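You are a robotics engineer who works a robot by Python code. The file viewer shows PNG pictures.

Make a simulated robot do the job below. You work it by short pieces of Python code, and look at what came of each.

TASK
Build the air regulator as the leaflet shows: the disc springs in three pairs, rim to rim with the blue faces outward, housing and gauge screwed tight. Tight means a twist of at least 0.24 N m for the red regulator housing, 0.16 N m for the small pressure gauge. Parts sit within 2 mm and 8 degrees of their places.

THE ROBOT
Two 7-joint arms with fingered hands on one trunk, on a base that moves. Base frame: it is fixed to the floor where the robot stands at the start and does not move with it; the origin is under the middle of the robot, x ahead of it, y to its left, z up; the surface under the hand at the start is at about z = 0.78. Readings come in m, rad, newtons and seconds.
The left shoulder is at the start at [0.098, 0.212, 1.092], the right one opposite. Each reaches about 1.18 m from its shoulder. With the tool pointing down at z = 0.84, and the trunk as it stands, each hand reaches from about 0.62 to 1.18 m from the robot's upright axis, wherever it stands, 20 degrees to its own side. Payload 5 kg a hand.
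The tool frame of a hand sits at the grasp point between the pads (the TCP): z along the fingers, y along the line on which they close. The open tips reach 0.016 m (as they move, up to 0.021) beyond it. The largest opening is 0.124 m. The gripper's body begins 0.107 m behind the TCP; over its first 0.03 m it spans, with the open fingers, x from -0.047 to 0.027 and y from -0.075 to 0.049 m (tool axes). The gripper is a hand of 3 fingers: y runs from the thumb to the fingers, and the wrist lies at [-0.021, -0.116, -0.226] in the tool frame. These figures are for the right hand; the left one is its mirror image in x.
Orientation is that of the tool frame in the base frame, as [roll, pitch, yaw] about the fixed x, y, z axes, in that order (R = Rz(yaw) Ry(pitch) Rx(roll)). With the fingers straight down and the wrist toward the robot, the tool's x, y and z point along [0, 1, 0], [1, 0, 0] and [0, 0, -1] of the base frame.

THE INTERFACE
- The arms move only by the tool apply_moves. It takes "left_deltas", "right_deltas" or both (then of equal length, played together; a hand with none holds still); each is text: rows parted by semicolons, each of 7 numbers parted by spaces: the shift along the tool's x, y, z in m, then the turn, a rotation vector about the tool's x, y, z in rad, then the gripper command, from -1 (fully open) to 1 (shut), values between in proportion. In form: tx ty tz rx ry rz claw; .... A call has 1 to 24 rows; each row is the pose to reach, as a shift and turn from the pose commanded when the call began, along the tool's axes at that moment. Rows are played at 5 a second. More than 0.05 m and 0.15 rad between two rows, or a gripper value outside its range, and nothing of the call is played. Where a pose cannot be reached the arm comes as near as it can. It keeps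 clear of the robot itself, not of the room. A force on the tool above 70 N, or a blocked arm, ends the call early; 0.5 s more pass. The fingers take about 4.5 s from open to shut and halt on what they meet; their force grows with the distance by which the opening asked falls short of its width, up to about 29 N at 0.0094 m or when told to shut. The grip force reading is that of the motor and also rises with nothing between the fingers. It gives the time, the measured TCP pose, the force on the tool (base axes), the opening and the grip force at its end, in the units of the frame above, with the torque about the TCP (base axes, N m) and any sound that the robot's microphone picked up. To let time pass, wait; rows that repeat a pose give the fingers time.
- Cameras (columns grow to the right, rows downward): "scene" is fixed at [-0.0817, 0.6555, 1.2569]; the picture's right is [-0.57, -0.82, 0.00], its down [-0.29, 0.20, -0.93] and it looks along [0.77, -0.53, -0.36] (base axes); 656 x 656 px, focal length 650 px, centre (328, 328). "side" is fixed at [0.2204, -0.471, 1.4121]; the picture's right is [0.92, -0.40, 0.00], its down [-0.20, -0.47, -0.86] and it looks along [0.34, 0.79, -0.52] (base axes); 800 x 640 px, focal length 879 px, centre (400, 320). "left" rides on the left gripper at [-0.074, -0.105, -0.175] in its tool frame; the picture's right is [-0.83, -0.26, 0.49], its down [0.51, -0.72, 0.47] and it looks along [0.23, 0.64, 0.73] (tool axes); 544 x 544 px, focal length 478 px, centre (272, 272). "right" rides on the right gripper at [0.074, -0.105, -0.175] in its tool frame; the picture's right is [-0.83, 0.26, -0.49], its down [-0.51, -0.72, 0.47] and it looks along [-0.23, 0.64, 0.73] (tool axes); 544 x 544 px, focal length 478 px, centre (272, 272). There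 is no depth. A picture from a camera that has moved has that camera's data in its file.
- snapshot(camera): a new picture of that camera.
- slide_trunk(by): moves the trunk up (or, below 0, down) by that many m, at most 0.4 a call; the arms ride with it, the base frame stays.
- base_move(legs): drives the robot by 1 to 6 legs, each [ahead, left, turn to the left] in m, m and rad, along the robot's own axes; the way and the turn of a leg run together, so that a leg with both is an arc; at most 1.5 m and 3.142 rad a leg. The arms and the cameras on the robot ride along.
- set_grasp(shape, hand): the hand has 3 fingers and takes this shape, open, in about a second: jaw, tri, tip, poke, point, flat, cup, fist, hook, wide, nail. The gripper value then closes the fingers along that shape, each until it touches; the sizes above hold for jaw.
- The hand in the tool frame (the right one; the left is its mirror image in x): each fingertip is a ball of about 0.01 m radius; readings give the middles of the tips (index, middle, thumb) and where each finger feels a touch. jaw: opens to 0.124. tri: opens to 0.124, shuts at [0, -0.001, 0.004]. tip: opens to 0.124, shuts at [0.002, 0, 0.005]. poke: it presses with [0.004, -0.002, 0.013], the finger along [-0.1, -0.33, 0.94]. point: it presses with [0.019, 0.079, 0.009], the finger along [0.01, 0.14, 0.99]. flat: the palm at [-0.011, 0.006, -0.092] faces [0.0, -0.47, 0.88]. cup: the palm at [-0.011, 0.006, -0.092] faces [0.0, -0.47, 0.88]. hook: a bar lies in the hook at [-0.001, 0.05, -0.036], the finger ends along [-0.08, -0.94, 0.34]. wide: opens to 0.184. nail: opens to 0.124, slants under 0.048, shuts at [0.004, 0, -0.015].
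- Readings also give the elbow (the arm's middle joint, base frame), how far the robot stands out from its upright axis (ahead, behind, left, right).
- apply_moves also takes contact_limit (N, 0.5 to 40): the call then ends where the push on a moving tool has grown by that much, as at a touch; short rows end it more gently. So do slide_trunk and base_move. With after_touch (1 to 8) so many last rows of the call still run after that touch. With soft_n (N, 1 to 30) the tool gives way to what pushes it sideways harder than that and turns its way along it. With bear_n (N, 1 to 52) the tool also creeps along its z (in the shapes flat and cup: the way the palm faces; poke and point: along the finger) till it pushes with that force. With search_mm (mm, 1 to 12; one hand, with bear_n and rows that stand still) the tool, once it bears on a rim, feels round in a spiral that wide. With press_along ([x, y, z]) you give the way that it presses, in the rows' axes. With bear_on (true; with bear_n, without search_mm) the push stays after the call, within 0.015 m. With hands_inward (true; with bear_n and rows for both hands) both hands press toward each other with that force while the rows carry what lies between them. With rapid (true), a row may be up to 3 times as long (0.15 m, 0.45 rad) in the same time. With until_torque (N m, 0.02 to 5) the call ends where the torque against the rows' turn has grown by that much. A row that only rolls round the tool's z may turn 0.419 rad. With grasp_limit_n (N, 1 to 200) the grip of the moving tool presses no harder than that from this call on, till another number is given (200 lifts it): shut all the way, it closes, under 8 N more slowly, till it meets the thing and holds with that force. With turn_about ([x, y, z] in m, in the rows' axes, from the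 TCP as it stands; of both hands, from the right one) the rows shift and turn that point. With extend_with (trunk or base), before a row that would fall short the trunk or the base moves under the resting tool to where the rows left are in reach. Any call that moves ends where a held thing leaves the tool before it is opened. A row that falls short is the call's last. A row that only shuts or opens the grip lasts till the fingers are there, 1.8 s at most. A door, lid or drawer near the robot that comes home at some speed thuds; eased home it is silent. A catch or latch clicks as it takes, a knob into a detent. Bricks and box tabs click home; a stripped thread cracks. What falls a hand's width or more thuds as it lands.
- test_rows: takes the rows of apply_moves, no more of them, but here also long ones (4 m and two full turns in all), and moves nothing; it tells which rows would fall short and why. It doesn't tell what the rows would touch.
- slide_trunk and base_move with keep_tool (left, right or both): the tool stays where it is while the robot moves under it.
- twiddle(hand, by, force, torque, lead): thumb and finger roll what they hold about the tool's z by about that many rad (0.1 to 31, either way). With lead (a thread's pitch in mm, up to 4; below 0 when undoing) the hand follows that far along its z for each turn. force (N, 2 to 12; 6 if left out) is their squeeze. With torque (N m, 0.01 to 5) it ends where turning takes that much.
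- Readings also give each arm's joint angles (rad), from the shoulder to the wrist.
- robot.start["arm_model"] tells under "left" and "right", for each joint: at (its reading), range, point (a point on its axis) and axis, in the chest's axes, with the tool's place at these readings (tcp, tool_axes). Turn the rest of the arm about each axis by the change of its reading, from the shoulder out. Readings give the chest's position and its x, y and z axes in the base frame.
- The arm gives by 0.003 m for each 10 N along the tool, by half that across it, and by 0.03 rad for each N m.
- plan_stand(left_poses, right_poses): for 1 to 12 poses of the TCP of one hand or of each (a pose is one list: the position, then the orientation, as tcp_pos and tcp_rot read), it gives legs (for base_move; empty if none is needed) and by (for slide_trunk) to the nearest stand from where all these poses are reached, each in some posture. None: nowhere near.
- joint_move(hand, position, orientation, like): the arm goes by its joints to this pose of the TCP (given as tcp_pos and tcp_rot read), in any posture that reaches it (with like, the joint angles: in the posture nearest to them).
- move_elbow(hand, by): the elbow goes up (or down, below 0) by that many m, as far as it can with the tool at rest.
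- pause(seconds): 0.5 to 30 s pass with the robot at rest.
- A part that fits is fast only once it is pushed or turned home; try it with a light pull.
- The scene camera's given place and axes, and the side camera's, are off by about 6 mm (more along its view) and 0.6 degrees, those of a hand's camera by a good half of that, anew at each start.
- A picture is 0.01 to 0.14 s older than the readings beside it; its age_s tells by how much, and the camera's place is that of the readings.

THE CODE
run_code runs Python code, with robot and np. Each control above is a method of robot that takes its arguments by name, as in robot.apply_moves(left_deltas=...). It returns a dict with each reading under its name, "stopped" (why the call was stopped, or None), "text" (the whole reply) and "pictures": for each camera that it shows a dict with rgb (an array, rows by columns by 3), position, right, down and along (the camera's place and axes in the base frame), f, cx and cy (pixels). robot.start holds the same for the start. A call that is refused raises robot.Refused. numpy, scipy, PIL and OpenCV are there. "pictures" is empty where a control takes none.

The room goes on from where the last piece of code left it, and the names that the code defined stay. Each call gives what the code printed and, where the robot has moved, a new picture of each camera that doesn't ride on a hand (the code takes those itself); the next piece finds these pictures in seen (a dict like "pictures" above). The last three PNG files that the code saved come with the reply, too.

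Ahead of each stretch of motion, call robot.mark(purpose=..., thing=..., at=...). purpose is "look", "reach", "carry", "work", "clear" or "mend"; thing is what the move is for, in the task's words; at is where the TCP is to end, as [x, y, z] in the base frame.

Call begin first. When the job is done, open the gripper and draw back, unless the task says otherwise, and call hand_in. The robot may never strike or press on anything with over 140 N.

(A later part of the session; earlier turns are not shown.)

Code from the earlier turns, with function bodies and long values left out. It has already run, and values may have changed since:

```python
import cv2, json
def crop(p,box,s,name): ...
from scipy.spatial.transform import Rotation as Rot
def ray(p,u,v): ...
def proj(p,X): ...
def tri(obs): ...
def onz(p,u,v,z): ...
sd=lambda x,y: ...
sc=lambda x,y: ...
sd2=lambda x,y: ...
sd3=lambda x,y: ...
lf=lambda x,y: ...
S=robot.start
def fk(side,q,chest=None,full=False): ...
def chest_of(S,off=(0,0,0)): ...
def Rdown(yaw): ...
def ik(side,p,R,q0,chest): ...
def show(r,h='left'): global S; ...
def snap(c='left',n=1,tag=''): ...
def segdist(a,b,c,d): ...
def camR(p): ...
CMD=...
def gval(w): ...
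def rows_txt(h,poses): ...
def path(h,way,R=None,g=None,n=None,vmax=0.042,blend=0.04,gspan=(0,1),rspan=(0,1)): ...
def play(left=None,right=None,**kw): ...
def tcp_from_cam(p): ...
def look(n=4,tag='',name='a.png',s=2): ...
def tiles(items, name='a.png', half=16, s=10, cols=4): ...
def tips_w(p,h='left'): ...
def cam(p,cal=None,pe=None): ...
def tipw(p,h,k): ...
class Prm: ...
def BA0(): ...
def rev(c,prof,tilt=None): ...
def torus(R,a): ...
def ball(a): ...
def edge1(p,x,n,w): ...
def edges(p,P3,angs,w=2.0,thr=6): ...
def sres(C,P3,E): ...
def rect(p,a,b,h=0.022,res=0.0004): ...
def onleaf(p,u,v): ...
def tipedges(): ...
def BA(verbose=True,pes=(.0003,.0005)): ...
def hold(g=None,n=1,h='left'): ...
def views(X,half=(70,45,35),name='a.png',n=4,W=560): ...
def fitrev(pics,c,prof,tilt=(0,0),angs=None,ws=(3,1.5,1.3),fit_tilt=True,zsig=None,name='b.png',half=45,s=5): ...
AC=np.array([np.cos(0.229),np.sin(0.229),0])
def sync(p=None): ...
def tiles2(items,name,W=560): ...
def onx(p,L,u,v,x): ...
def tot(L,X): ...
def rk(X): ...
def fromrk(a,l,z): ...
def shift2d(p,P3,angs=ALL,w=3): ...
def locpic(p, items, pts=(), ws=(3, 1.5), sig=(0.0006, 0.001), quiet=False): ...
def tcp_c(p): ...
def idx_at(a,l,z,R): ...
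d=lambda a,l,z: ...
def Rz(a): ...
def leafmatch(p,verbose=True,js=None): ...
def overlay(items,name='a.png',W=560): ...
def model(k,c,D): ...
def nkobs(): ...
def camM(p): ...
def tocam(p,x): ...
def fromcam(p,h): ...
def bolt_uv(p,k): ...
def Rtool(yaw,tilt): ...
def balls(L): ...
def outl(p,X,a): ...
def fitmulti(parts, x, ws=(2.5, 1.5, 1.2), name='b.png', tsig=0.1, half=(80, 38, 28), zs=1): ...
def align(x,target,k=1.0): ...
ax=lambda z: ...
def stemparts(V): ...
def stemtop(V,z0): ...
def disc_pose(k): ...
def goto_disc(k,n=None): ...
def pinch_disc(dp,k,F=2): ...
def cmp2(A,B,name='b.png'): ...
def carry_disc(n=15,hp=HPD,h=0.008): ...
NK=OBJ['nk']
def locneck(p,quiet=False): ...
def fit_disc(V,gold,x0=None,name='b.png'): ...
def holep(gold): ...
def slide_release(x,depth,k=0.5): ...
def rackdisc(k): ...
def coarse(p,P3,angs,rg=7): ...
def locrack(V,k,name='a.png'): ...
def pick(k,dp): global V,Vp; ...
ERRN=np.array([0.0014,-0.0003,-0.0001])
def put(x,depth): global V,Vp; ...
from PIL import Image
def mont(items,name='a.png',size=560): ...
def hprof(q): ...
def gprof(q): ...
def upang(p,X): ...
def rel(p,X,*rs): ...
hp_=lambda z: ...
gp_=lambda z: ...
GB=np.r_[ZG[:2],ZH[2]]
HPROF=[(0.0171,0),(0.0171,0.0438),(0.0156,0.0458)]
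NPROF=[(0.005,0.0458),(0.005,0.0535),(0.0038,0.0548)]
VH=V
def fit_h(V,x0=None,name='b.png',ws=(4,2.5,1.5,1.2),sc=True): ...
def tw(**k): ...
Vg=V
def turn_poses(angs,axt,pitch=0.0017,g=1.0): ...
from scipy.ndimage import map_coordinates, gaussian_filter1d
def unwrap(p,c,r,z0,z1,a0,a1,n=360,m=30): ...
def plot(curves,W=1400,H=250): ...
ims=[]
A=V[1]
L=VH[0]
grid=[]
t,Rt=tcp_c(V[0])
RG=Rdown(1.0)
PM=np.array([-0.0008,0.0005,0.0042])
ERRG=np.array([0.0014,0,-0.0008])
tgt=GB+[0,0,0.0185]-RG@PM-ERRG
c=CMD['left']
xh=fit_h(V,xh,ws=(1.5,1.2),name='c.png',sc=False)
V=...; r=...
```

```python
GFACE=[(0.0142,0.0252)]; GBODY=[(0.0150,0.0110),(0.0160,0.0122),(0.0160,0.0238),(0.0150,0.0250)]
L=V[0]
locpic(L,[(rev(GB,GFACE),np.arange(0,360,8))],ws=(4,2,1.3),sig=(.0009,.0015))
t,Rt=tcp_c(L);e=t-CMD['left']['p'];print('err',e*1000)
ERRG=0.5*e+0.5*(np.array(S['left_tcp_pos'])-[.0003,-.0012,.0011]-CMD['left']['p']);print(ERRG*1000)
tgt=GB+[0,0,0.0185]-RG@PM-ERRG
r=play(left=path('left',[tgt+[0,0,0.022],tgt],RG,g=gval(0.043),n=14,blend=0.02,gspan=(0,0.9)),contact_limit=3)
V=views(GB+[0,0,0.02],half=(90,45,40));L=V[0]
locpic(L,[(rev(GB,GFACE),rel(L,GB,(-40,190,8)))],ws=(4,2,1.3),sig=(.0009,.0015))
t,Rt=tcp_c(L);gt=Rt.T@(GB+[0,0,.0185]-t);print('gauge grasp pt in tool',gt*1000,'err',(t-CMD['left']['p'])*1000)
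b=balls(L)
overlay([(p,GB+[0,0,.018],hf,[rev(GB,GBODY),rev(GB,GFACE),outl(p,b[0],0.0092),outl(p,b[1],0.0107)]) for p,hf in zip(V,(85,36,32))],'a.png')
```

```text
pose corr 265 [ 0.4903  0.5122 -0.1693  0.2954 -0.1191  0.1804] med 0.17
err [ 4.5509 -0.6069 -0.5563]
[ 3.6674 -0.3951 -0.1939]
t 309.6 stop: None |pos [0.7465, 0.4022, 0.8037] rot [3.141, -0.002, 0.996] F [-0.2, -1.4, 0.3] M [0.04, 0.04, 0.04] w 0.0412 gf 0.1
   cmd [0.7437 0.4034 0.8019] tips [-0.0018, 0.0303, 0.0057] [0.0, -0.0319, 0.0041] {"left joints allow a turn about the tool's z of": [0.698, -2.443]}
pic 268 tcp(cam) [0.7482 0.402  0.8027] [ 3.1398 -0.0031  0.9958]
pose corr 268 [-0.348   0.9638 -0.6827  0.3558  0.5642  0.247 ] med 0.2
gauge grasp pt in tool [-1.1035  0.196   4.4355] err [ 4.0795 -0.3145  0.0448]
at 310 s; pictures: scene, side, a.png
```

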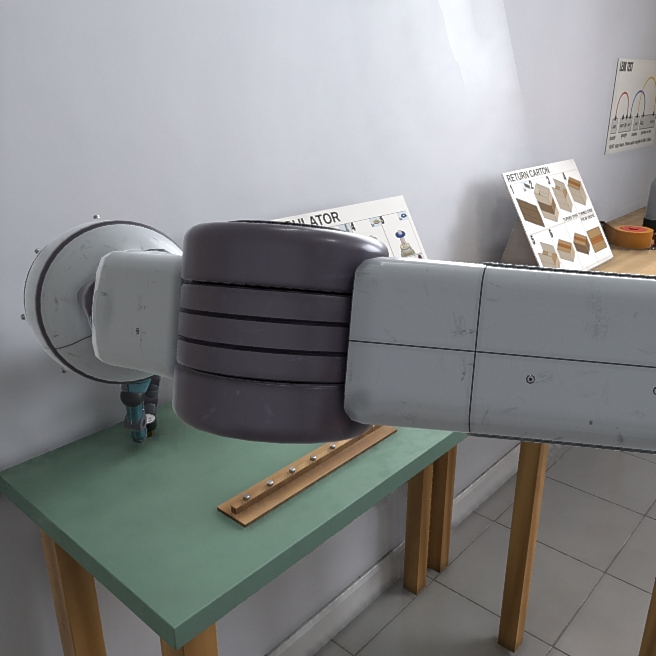

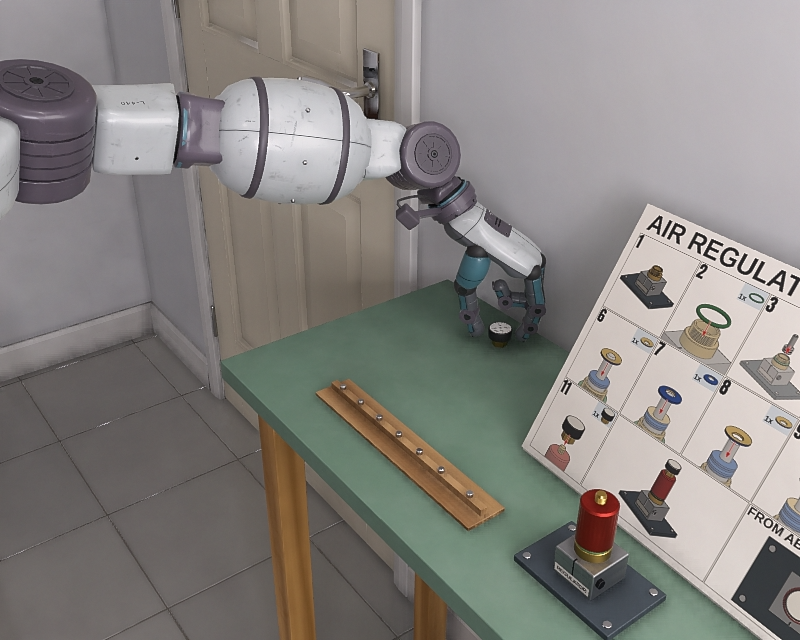

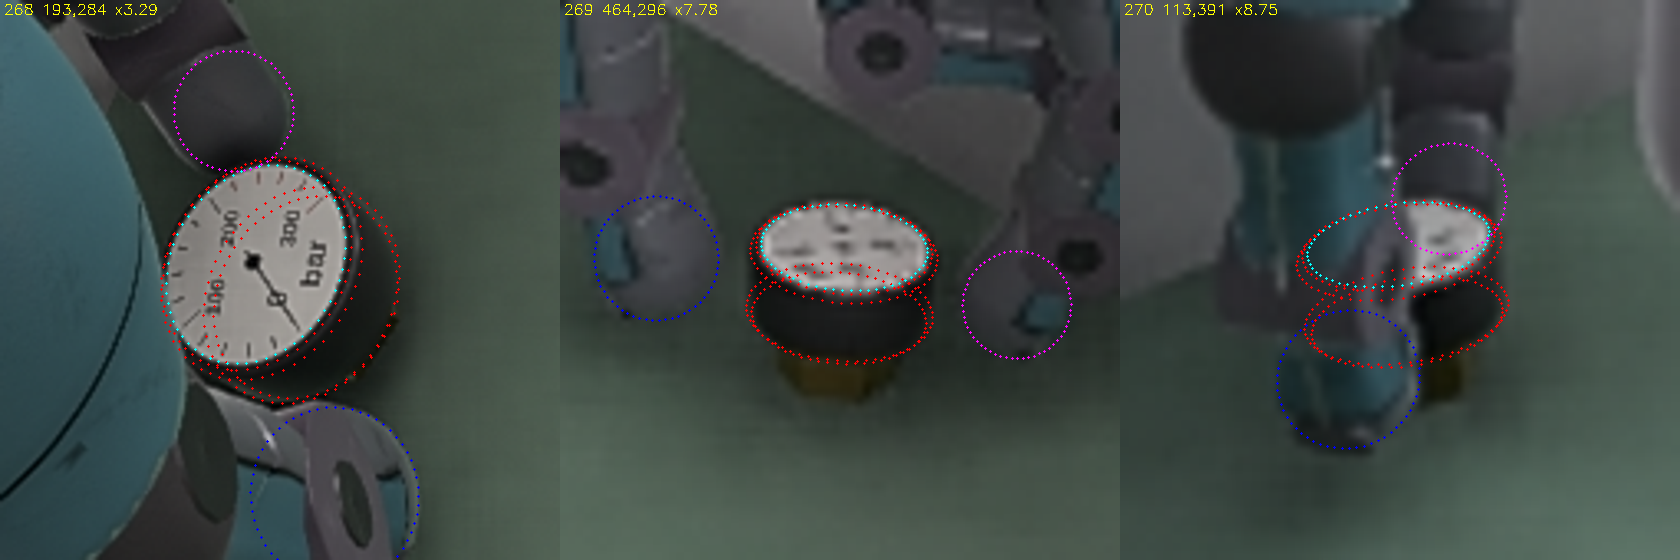

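```python
r=play(left=hold(1.0,1),grasp_limit_n=5)
Vp=views(GB+[0,0,0.018],half=(85,36,32),name='b.png',n=2)
tc=r.get('left_touch')
if r['stopped'] is None and tc and tc[0] and tc[2]:
    NT=np.array([NK[0]-0.0003,NK[1]-0.00025,NK[2]-0.00625+0.0548])
    robot.mark(purpose='carry',thing='pressure gauge',at=list(NT+[0,0,0.02]))
    c=CMD['left']
    r=play(left=path('left',[c['p']+[0,0,0.015],c['p']+[0,0,0.025]-0.012*AC],n=7,blend=0.007))
    V=views(GB+[0,0,0.04]-0.012*AC,half=(85,36,32))
```

```text
t 310.9 stop: None |pos [0.7464, 0.4021, 0.8039] rot [3.14, -0.002, 0.994] F [-0.3, -0.6, -0.3] M [0.0, -0.02, 0.0] w 0.0266 gf 5.0
   cmd [0.7437 0.4034 0.8019] tips [-0.0019, 0.0209, 0.0049] [0.0001, -0.0257, 0.0029] {'left_mean force': [-0.11, 0.02, -0.16], 'left_touch': [[-0.0004, 0.0142, 0.0055], None, [-0.0011, -0.0174, 0.0036]], 'right_mean force': [0.12, 0.23, -0.04], "left joints allow a turn about the tool's z of": [0.698, -2.443]}
pic 271 tcp(cam) [0.7481 0.4019 0.8029] [ 3.1401 -0.0032  0.9957]
t 312.6 stop: None |pos [0.7378, 0.3983, 0.8298] rot [3.139, -0.004, 0.994] F [0.5, 0.0, -0.6] M [0.01, -0.02, -0.02] w 0.0259 gf 4.9
   cmd [0.732  0.4006 0.8269] tips [-0.0021, 0.0224, 0.0057] [0.0002, -0.0262, 0.0043] {'left_touch': [[-0.0011, 0.0135, 0.0058], None, [0.0002, -0.0175, 0.0043]], "left joints allow a turn about the tool's z of": [0.873, -2.618]}
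pic 274 tcp(cam) [0.7357 0.3989 0.8284] [ 3.1404 -0.0045  0.9965]
at 313 s; pictures: scene, side, b.png, a.png
```

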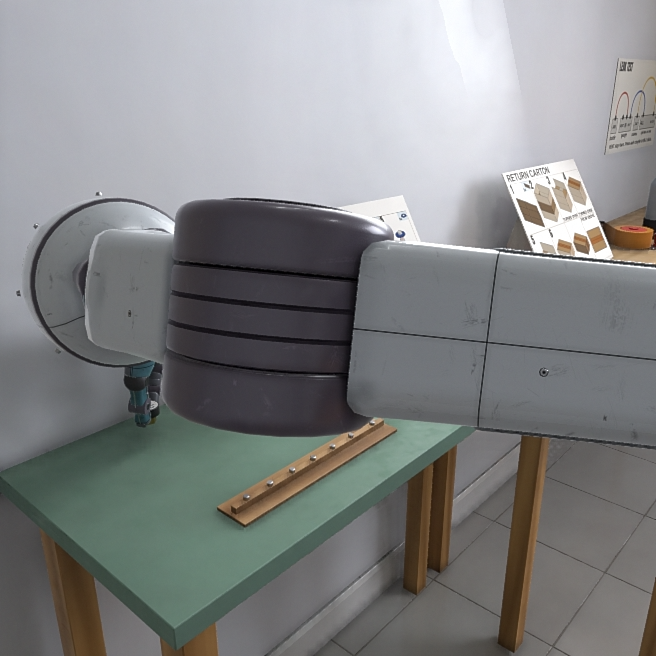

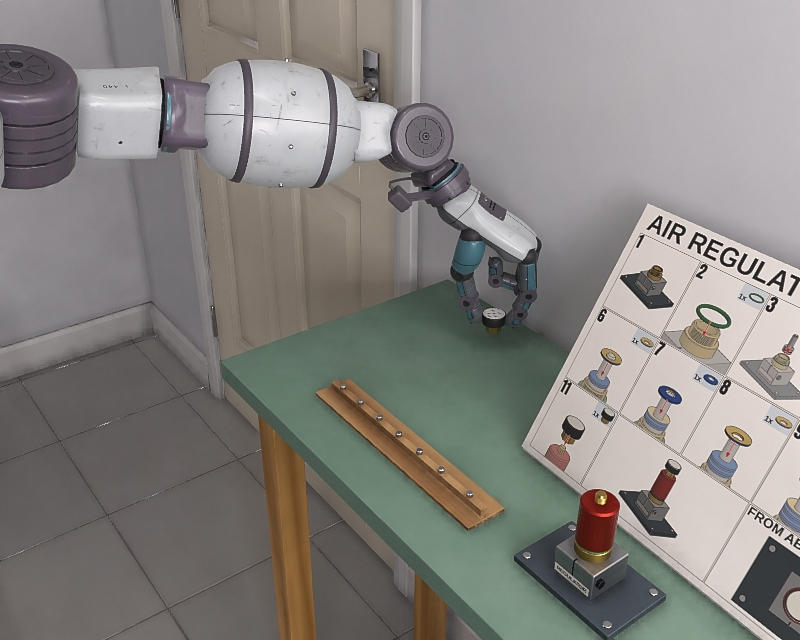

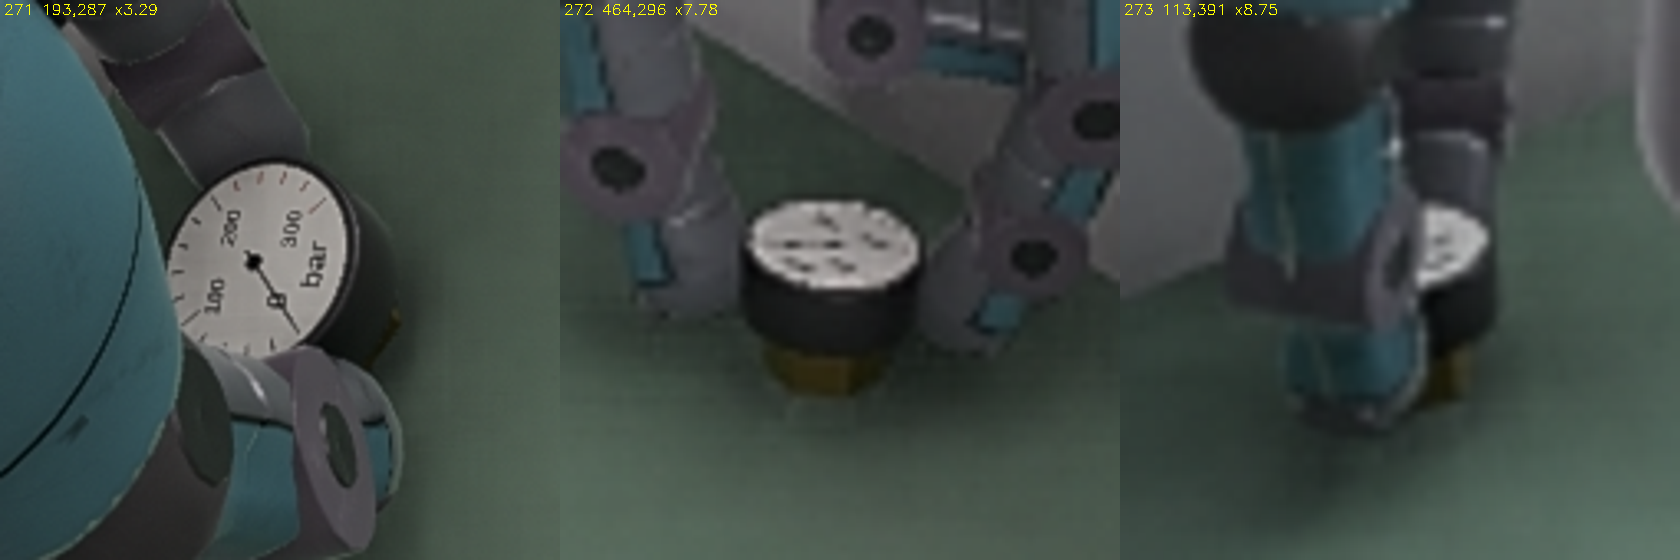

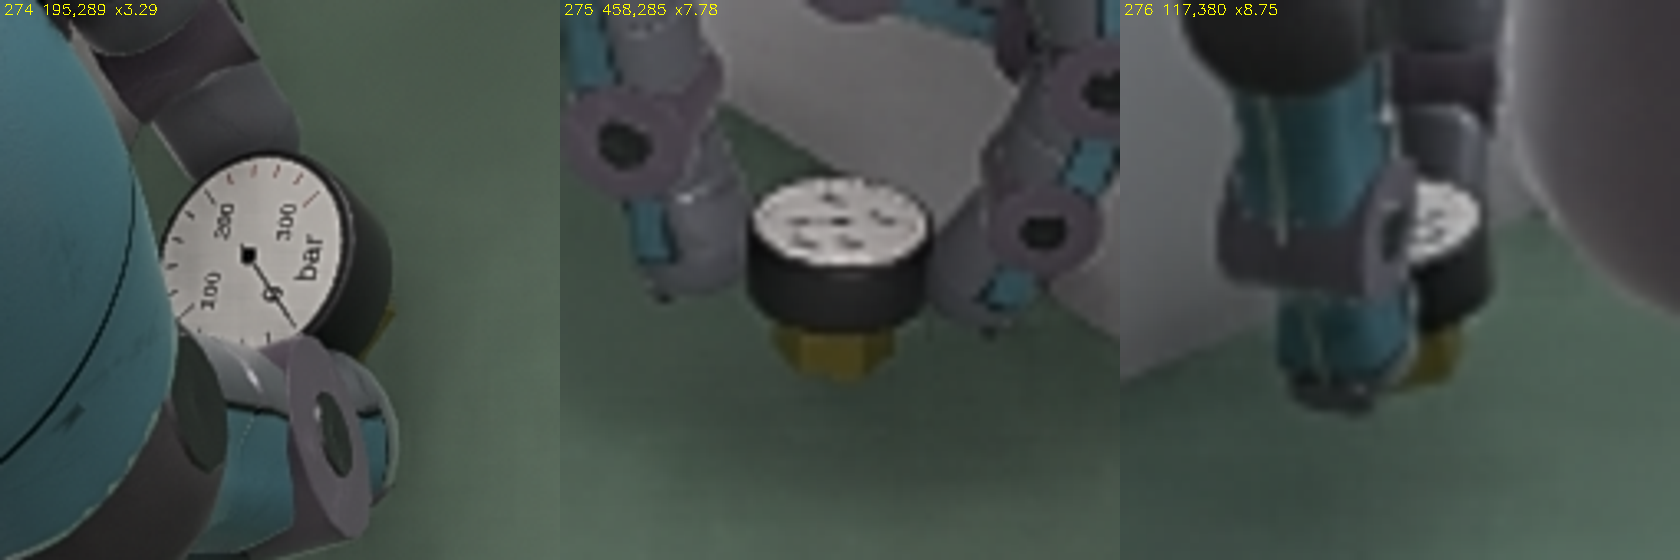

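```python
HPG=np.array([-0.0012,-0.001,0.0232]);RNG=Rdown(1.1)@Rot.from_rotvec([0.025,0,0]).as_matrix()
tgt=NT+[0,0,0.005]-RNG@HPG-np.array([0.0012,0,-0.0008])
ps=path('left',[[0.66,0.365,0.885],[0.595,0.19,0.93],tgt+[-0.003,0.025,0.012],tgt],RNG,blend=0.05,rspan=(0.15,0.9),n=23)
r=play(left=ps)
V=views(NT+[0,0,0.008],half=(100,45,35)); locneck(V[0])
def fit_g(V,x0=None,name='b.png',ws=(4,2.5,1.5,1.2),la=(-70,175),tsig=0.1):
    L,A,B=V;t,Rt=tcp_c(L)
    x=np.r_[t+Rt@HPG,0,0] if x0 is None else np.array(x0)
    X=x[:3]+[0,0,.02]
    parts=[(L,GFACE,rel(L,X,(*la,5))),(A,GFACE,np.arange(0,360,8))]
    x=fitmulti(parts,x,ws=ws,tsig=tsig)
    print('bottom-NT',(x[:3]-NT)*1000,'in tool',Rt.T@(x[:3]-t)*1000,'err',(t-CMD['left']['p'])*1000)
    if name: overlay([(p,x[:3]+[0,0,.008],hf,[rev(x[:3],GBODY,x[3:]),rev(x[:3],GFACE+[(0.0095,0)],x[3:]),rev(NT-[0,0,.0548],NPROF+HPROF[1:])]) for p,hf in zip(V,(85,40,30))],name)
    return x
x=fit_g(V,la=(-15,165))
```

```text
t 317.5 stop: None |pos [0.624, 0.0012, 0.9171] rot [-3.113, -0.003, 1.091] F [-0.6, 0.4, 0.3] M [0.03, 0.0, -0.01] w 0.0259 gf 5.3
   cmd [0.6234 0.0033 0.9164] tips [-0.0021, 0.0224, 0.0057] [0.0002, -0.0262, 0.0043] {'left_touch': [[-0.0013, 0.0144, 0.005], None, [0.0002, -0.0167, 0.004]], "left joints allow a turn about the tool's z of": [1.396, -1.047]}
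pic 277 tcp(cam) [0.625  0.0028 0.9176] [-3.1132 -0.0017  1.0914]
pose corr 277 [-0.3184  0.942  -1.1465 -0.1289  1.6362 -0.8918] med 0.27
fit [0.6224 0.0037 0.8938] tilt deg [0.7829 0.1889] n [35, 41] med 0.13
bottom-NT [-0.1967  0.7508  6.4182] in tool [-0.8084 -1.1467 22.5067] err [ 1.0262  0.2595 -0.0862]
at 318 s; pictures: scene, side, a.png, b.png
```

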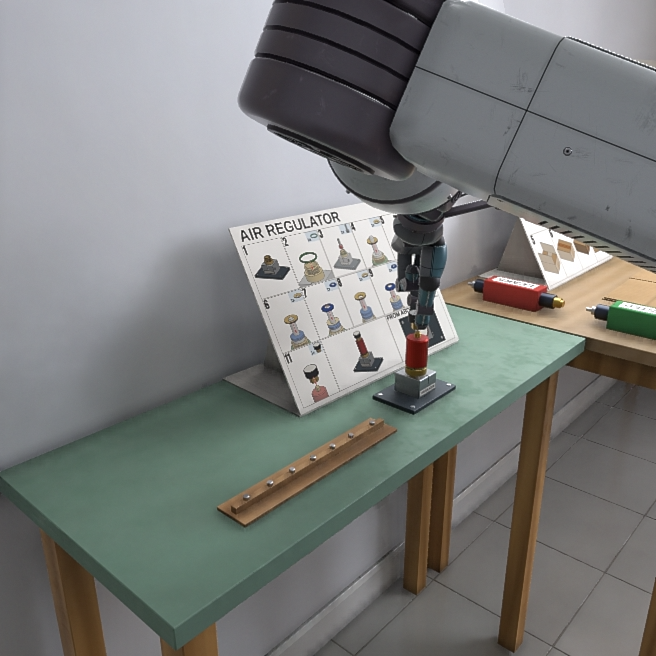

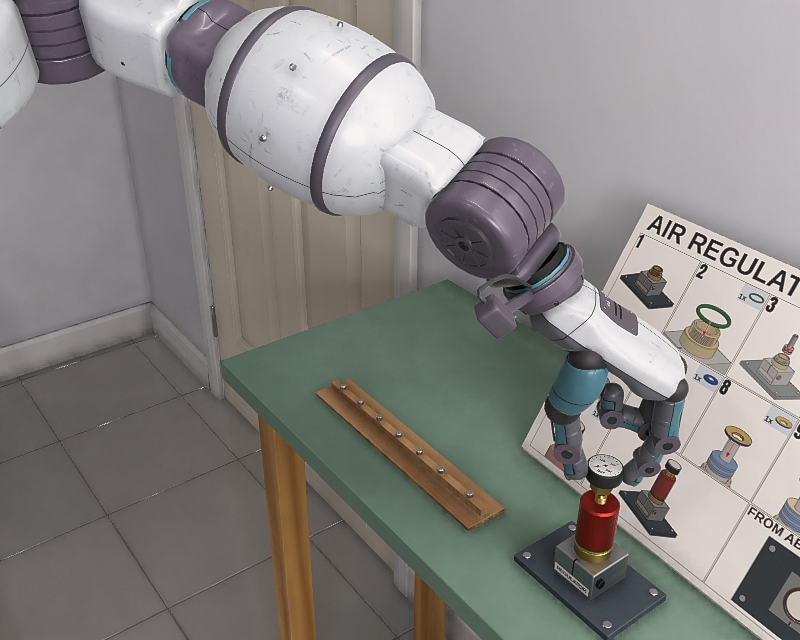

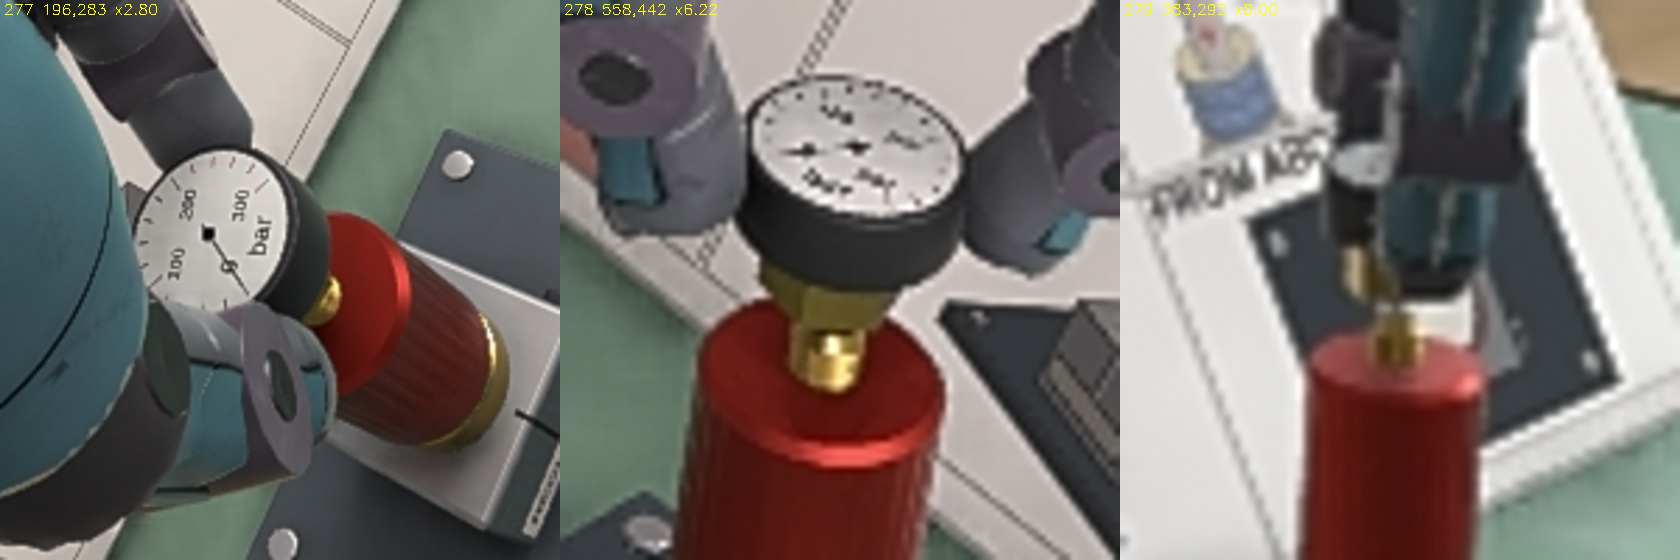

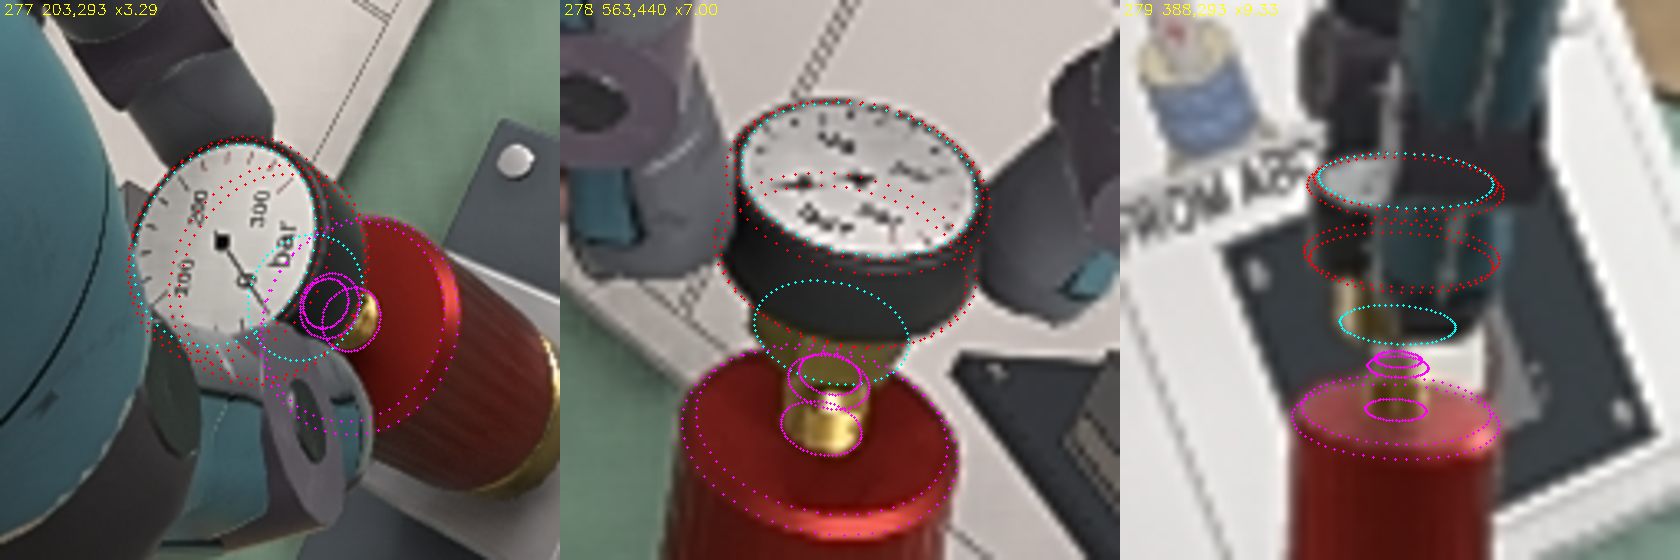

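```python
hc=tocam(V[0],x)
p,R=align(x,NT+[0.0,0.0001,0],k=0.6)
zs=[0.0045,0.0025,0.0012,0.0002,-0.0008,-0.0016,-0.0024,-0.0032,-0.004,-0.0048,-0.0056,-0.0064]
robot.mark(purpose='carry',thing='pressure gauge',at=list(p-[0,0,0.003]))
r=play(left=[(p+[0,0,z],R,1.0) for z in zs],contact_limit=2.2)
V=views(NT+[0,0,0.004],half=(100,45,35)); locneck(V[0])
x=fit_g(V,fromcam(V[0],hc),ws=(3,1.5,1.2),la=(-15,165))
```

```text
t 320.0 stop: stopped in row 10 (left hand): the force on the tool changed by as much as was asked; the commanded pose now lies on the row's line, as far along as the tool got |pos [0.6259, 0.0014, 0.9073] rot [-3.126, -0.001, 1.09] F [0.1, 1.5, -0.6] M [-0.02, 0.0, 0.01] w 0.0259 gf 4.9
   cmd [0.6235 0.0029 0.9035] tips [-0.002, 0.0197, 0.0056] [0.0002, -0.0262, 0.0043] {'left_touch': [[-0.0004, 0.0135, 0.0048], None, [0.0001, -0.0168, 0.0035]], "left joints allow a turn about the tool's z of": [1.396, -1.047], 'stopped in row 10 (left hand)': "the force on the tool changed by as much as was asked; the commanded pose now lies on the row's line, as far along as the tool got"}
pic 280 tcp(cam) [0.6251 0.0029 0.9061] [-3.1232 -0.0007  1.0894]
pose corr 280 [ 0.086   0.4628 -0.3628 -1.1241  0.6578  0.4214] med 0.19
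fit [0.6231 0.0036 0.8831] tilt deg [ 0.917  -0.6408] n [37, 44] med 0.12
bottom-NT [ 0.5153  0.6041 -4.2461] in tool [-0.5251 -1.486  22.5725] err [1.5471 0.3145 2.1409]
at 320 s; pictures: scene, side, a.png, b.png
```

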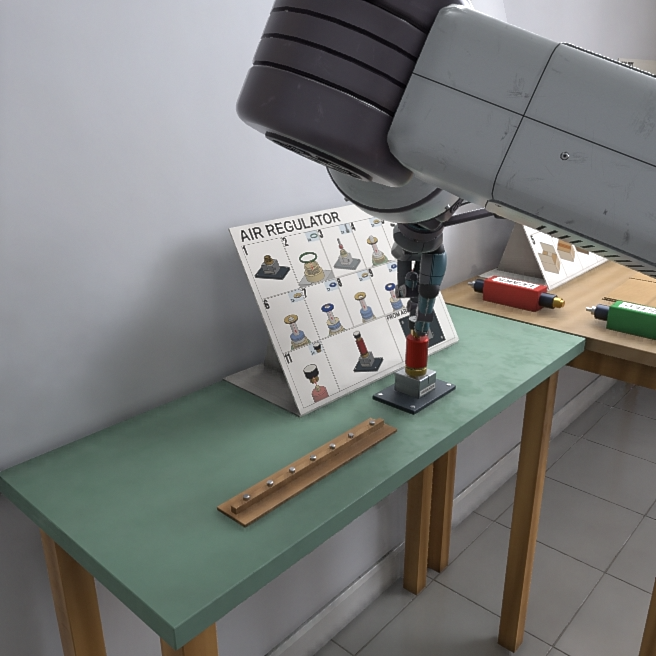

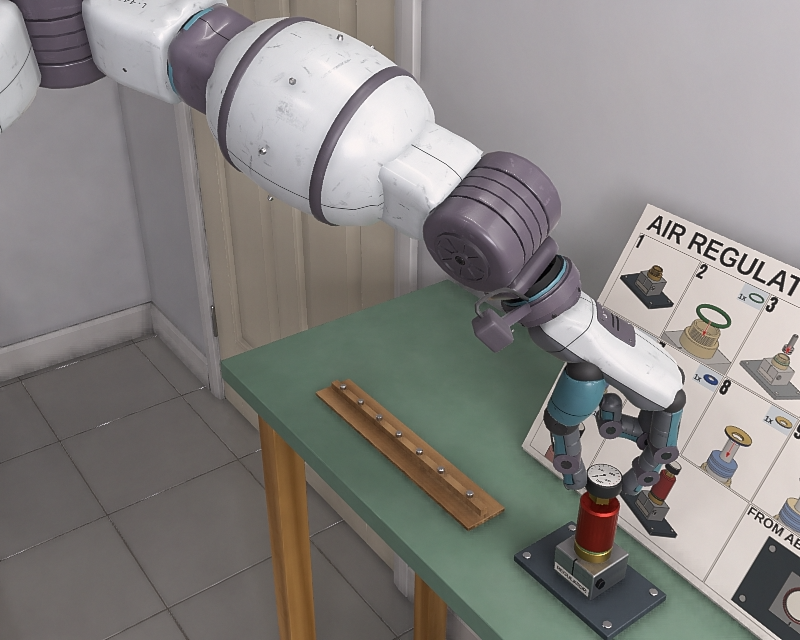

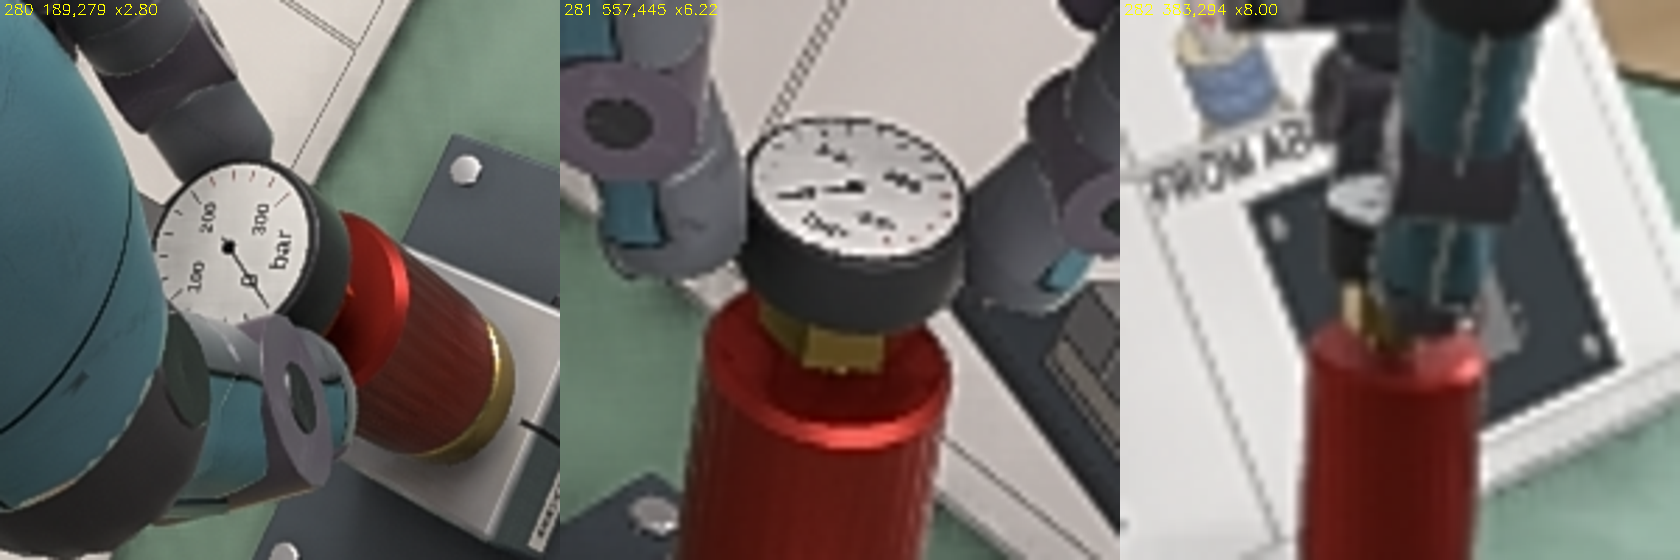

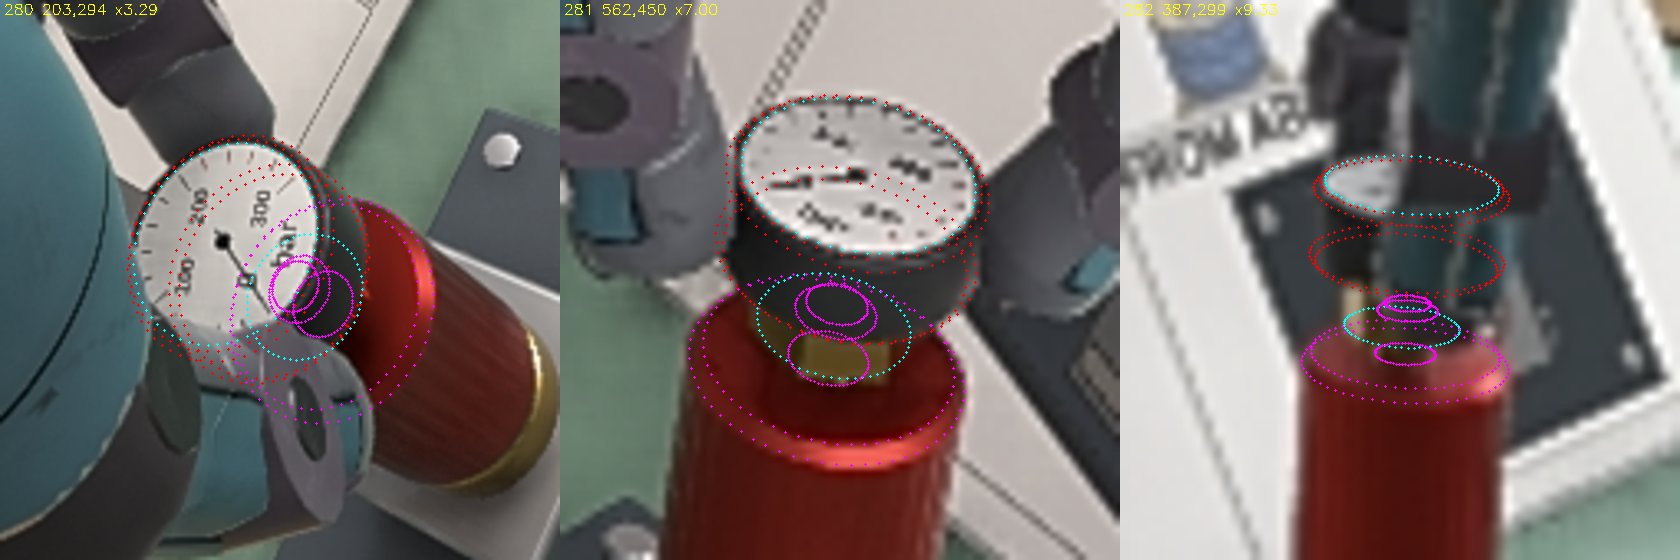

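```python
CMD['left']['p']=p+[0,0,-0.004]; xg_start=x.copy(); Vg_start=V
robot.mark(purpose='work',thing='pressure gauge',at=list(p-[0,0,0.009]))
r=tw(by=6.28,force=6,torque=0.10,lead=1.6)
V=views(NT+[0,0,0.004],half=(100,45,35)); locneck(V[0])
x=fit_g(V,x-[0,0,.0015,0,0],ws=(4,2.5,1.5,1.2),la=(-15,165))
def dial(p,x):
    c=rev(x[:3],[(0,0.0252)],x[3:])[0];an=np.radians(np.arange(0,360,0.5));rs=np.linspace(0.0015,0.005,10)
    P=np.array([c+[r_*np.cos(a),r_*np.sin(a),0] for a in an for r_ in np.r_[rs,np.linspace(0.005,0.0108,10)]]);uv=proj(cam(p),P)
    g=map_coordinates(p['rgb'].mean(2),[uv[:,1]-.5,uv[:,0]-.5],order=1).reshape(len(an),-1)
    s=gaussian_filter1d(np.percentile(g,70,axis=1),3,mode='wrap');return float(np.degrees(an[np.argmin(s)]))
print('dial',dial(Vg_start[0],xg_start),dial(V[0],x))
```

```text
t 342.4 stop: None |pos [0.6246, 0.0016, 0.9069] rot [-3.126, -0.001, 1.09] F [0.1, -0.1, 0.4] M [0.01, -0.01, 0.04] w 0.0349 gf 0.0
{'fingers rolled': 6.248, 'strokes': 11} [[-0.0043, 0.0262, 0.0048], [0.0133, -0.0043, -0.059], [0.0027, -0.0309, 0.0044]]
pic 283 tcp(cam) [0.6243 0.0016 0.9055] [-3.1221 -0.0001  1.0906]
pose corr 283 [ 0.7658  0.9713 -0.5397 -0.5458  0.2316 -0.2836] med 0.23
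fit [0.6234 0.003  0.8807] tilt deg [-0.3193 -1.061 ] n [37, 43] med 0.11
bottom-NT [ 0.7725  0.0166 -6.6817] in tool [-0.2422 -1.209  24.2376] err [ 1.4754 -0.4206 -1.0261]
dial 167.0 342.0
at 342 s; pictures: scene, side, a.png, b.png
```

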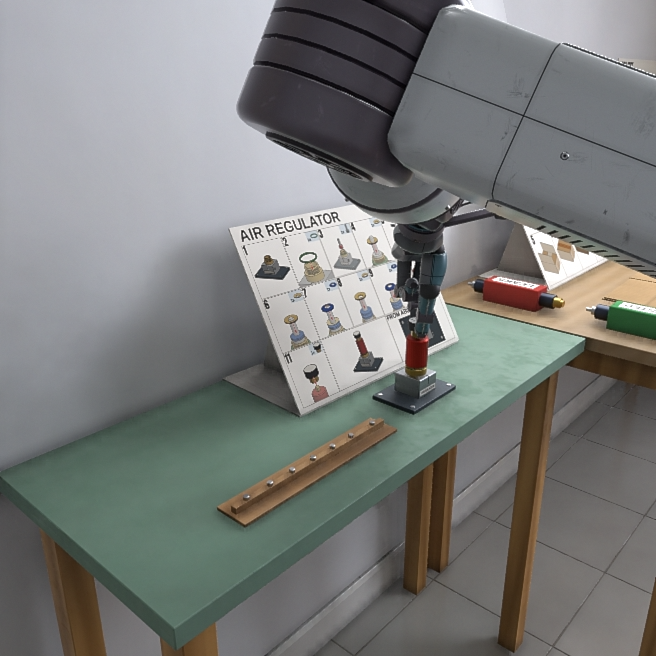

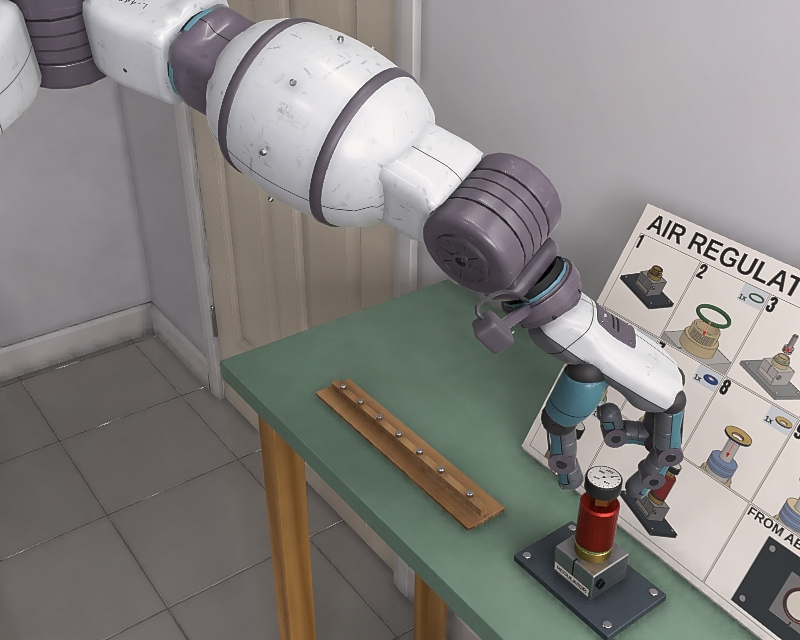

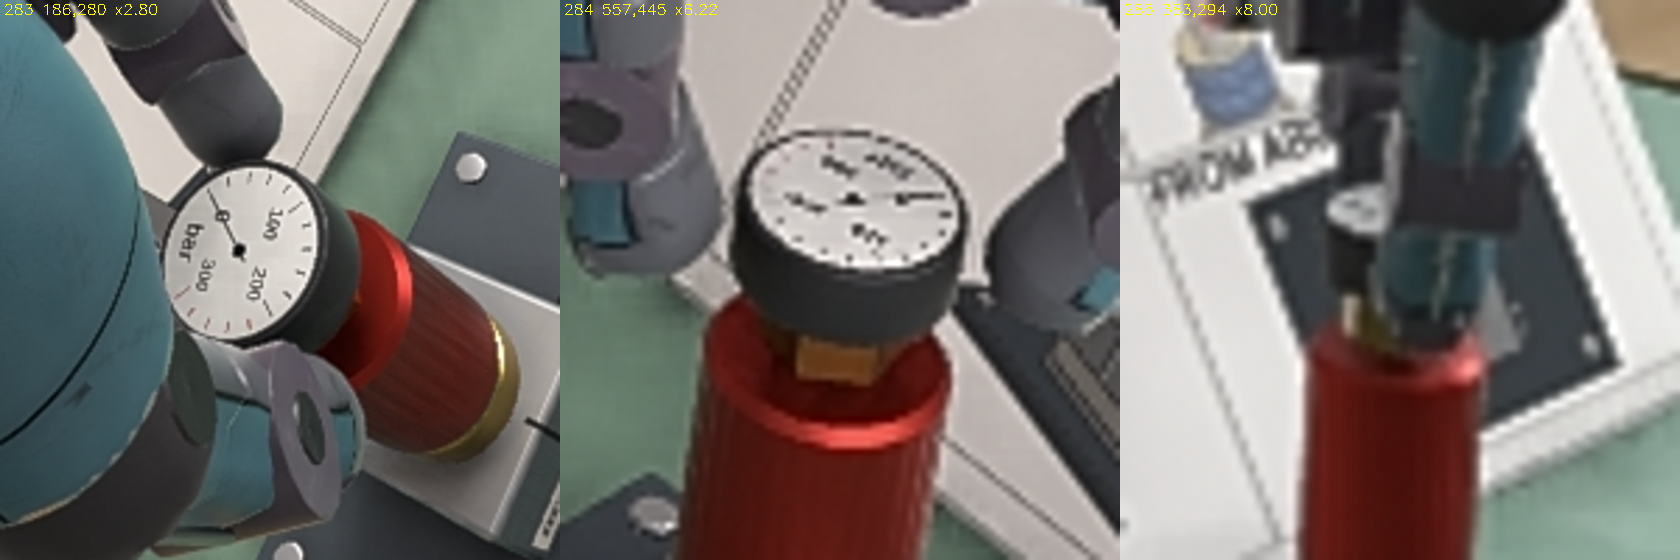

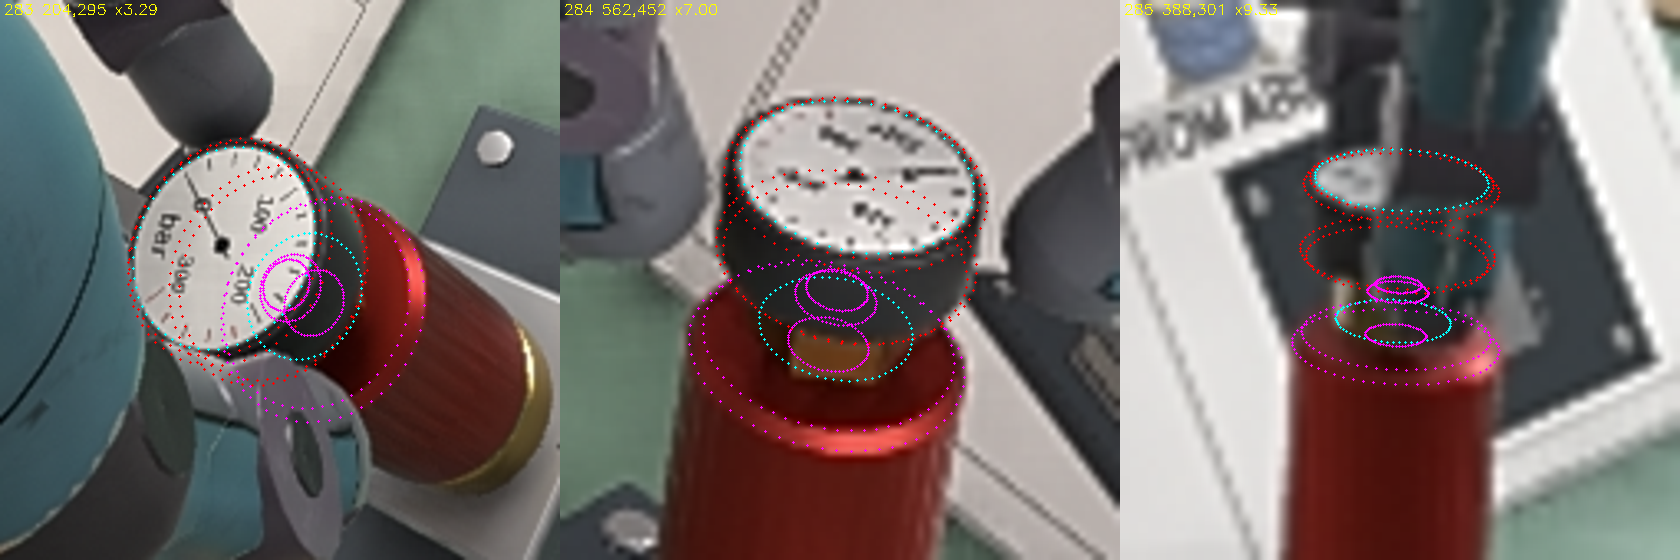

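```python
r=tw(by=9,force=8,torque=0.11,lead=2.6)
print(r['stopped'])
V=views(NT+[0,0,0.004],half=(100,45,35)); locneck(V[0])
x=fit_g(V,np.r_[NT-[0,0,.0085],0,0],ws=(4,2.5,1.5,1.2),la=(-15,165))
print('dial',dial(V[0],x))
```

```text
t 378.8 stop: None |pos [0.6248, 0.0004, 0.9033] rot [-3.126, -0.001, 1.09] F [-0.2, 0.1, -0.8] M [-0.04, -0.01, 0.02] w 0.0349 gf 0.1
{'left_mean force': [-0.58, 0.59, 0.1], 'right_mean force': [-0.14, 0.06, 0.15], 'fingers rolled': 8.971, 'strokes': 17} [[-0.0022, 0.0259, 0.0044], [0.0122, -0.0037, -0.059], [0.0007, -0.0294, 0.0046]]
None
pic 286 tcp(cam) [0.6243 0.0024 0.9013] [-3.1237 -0.0013  1.0906]
pose corr 286 [ 0.426   0.3135 -0.3657 -1.1801  0.8774 -0.7813] med 0.3
fit [0.623  0.0034 0.8786] tilt deg [ 0.3924 -0.5753] n [37, 42] med 0.1
bottom-NT [ 0.392   0.3565 -8.7412] in tool [ 0.1136 -1.4443 22.2299] err [ 1.0746 -0.483  -5.095 ]
dial 189.0
at 379 s; pictures: scene, side, a.png, b.png
```

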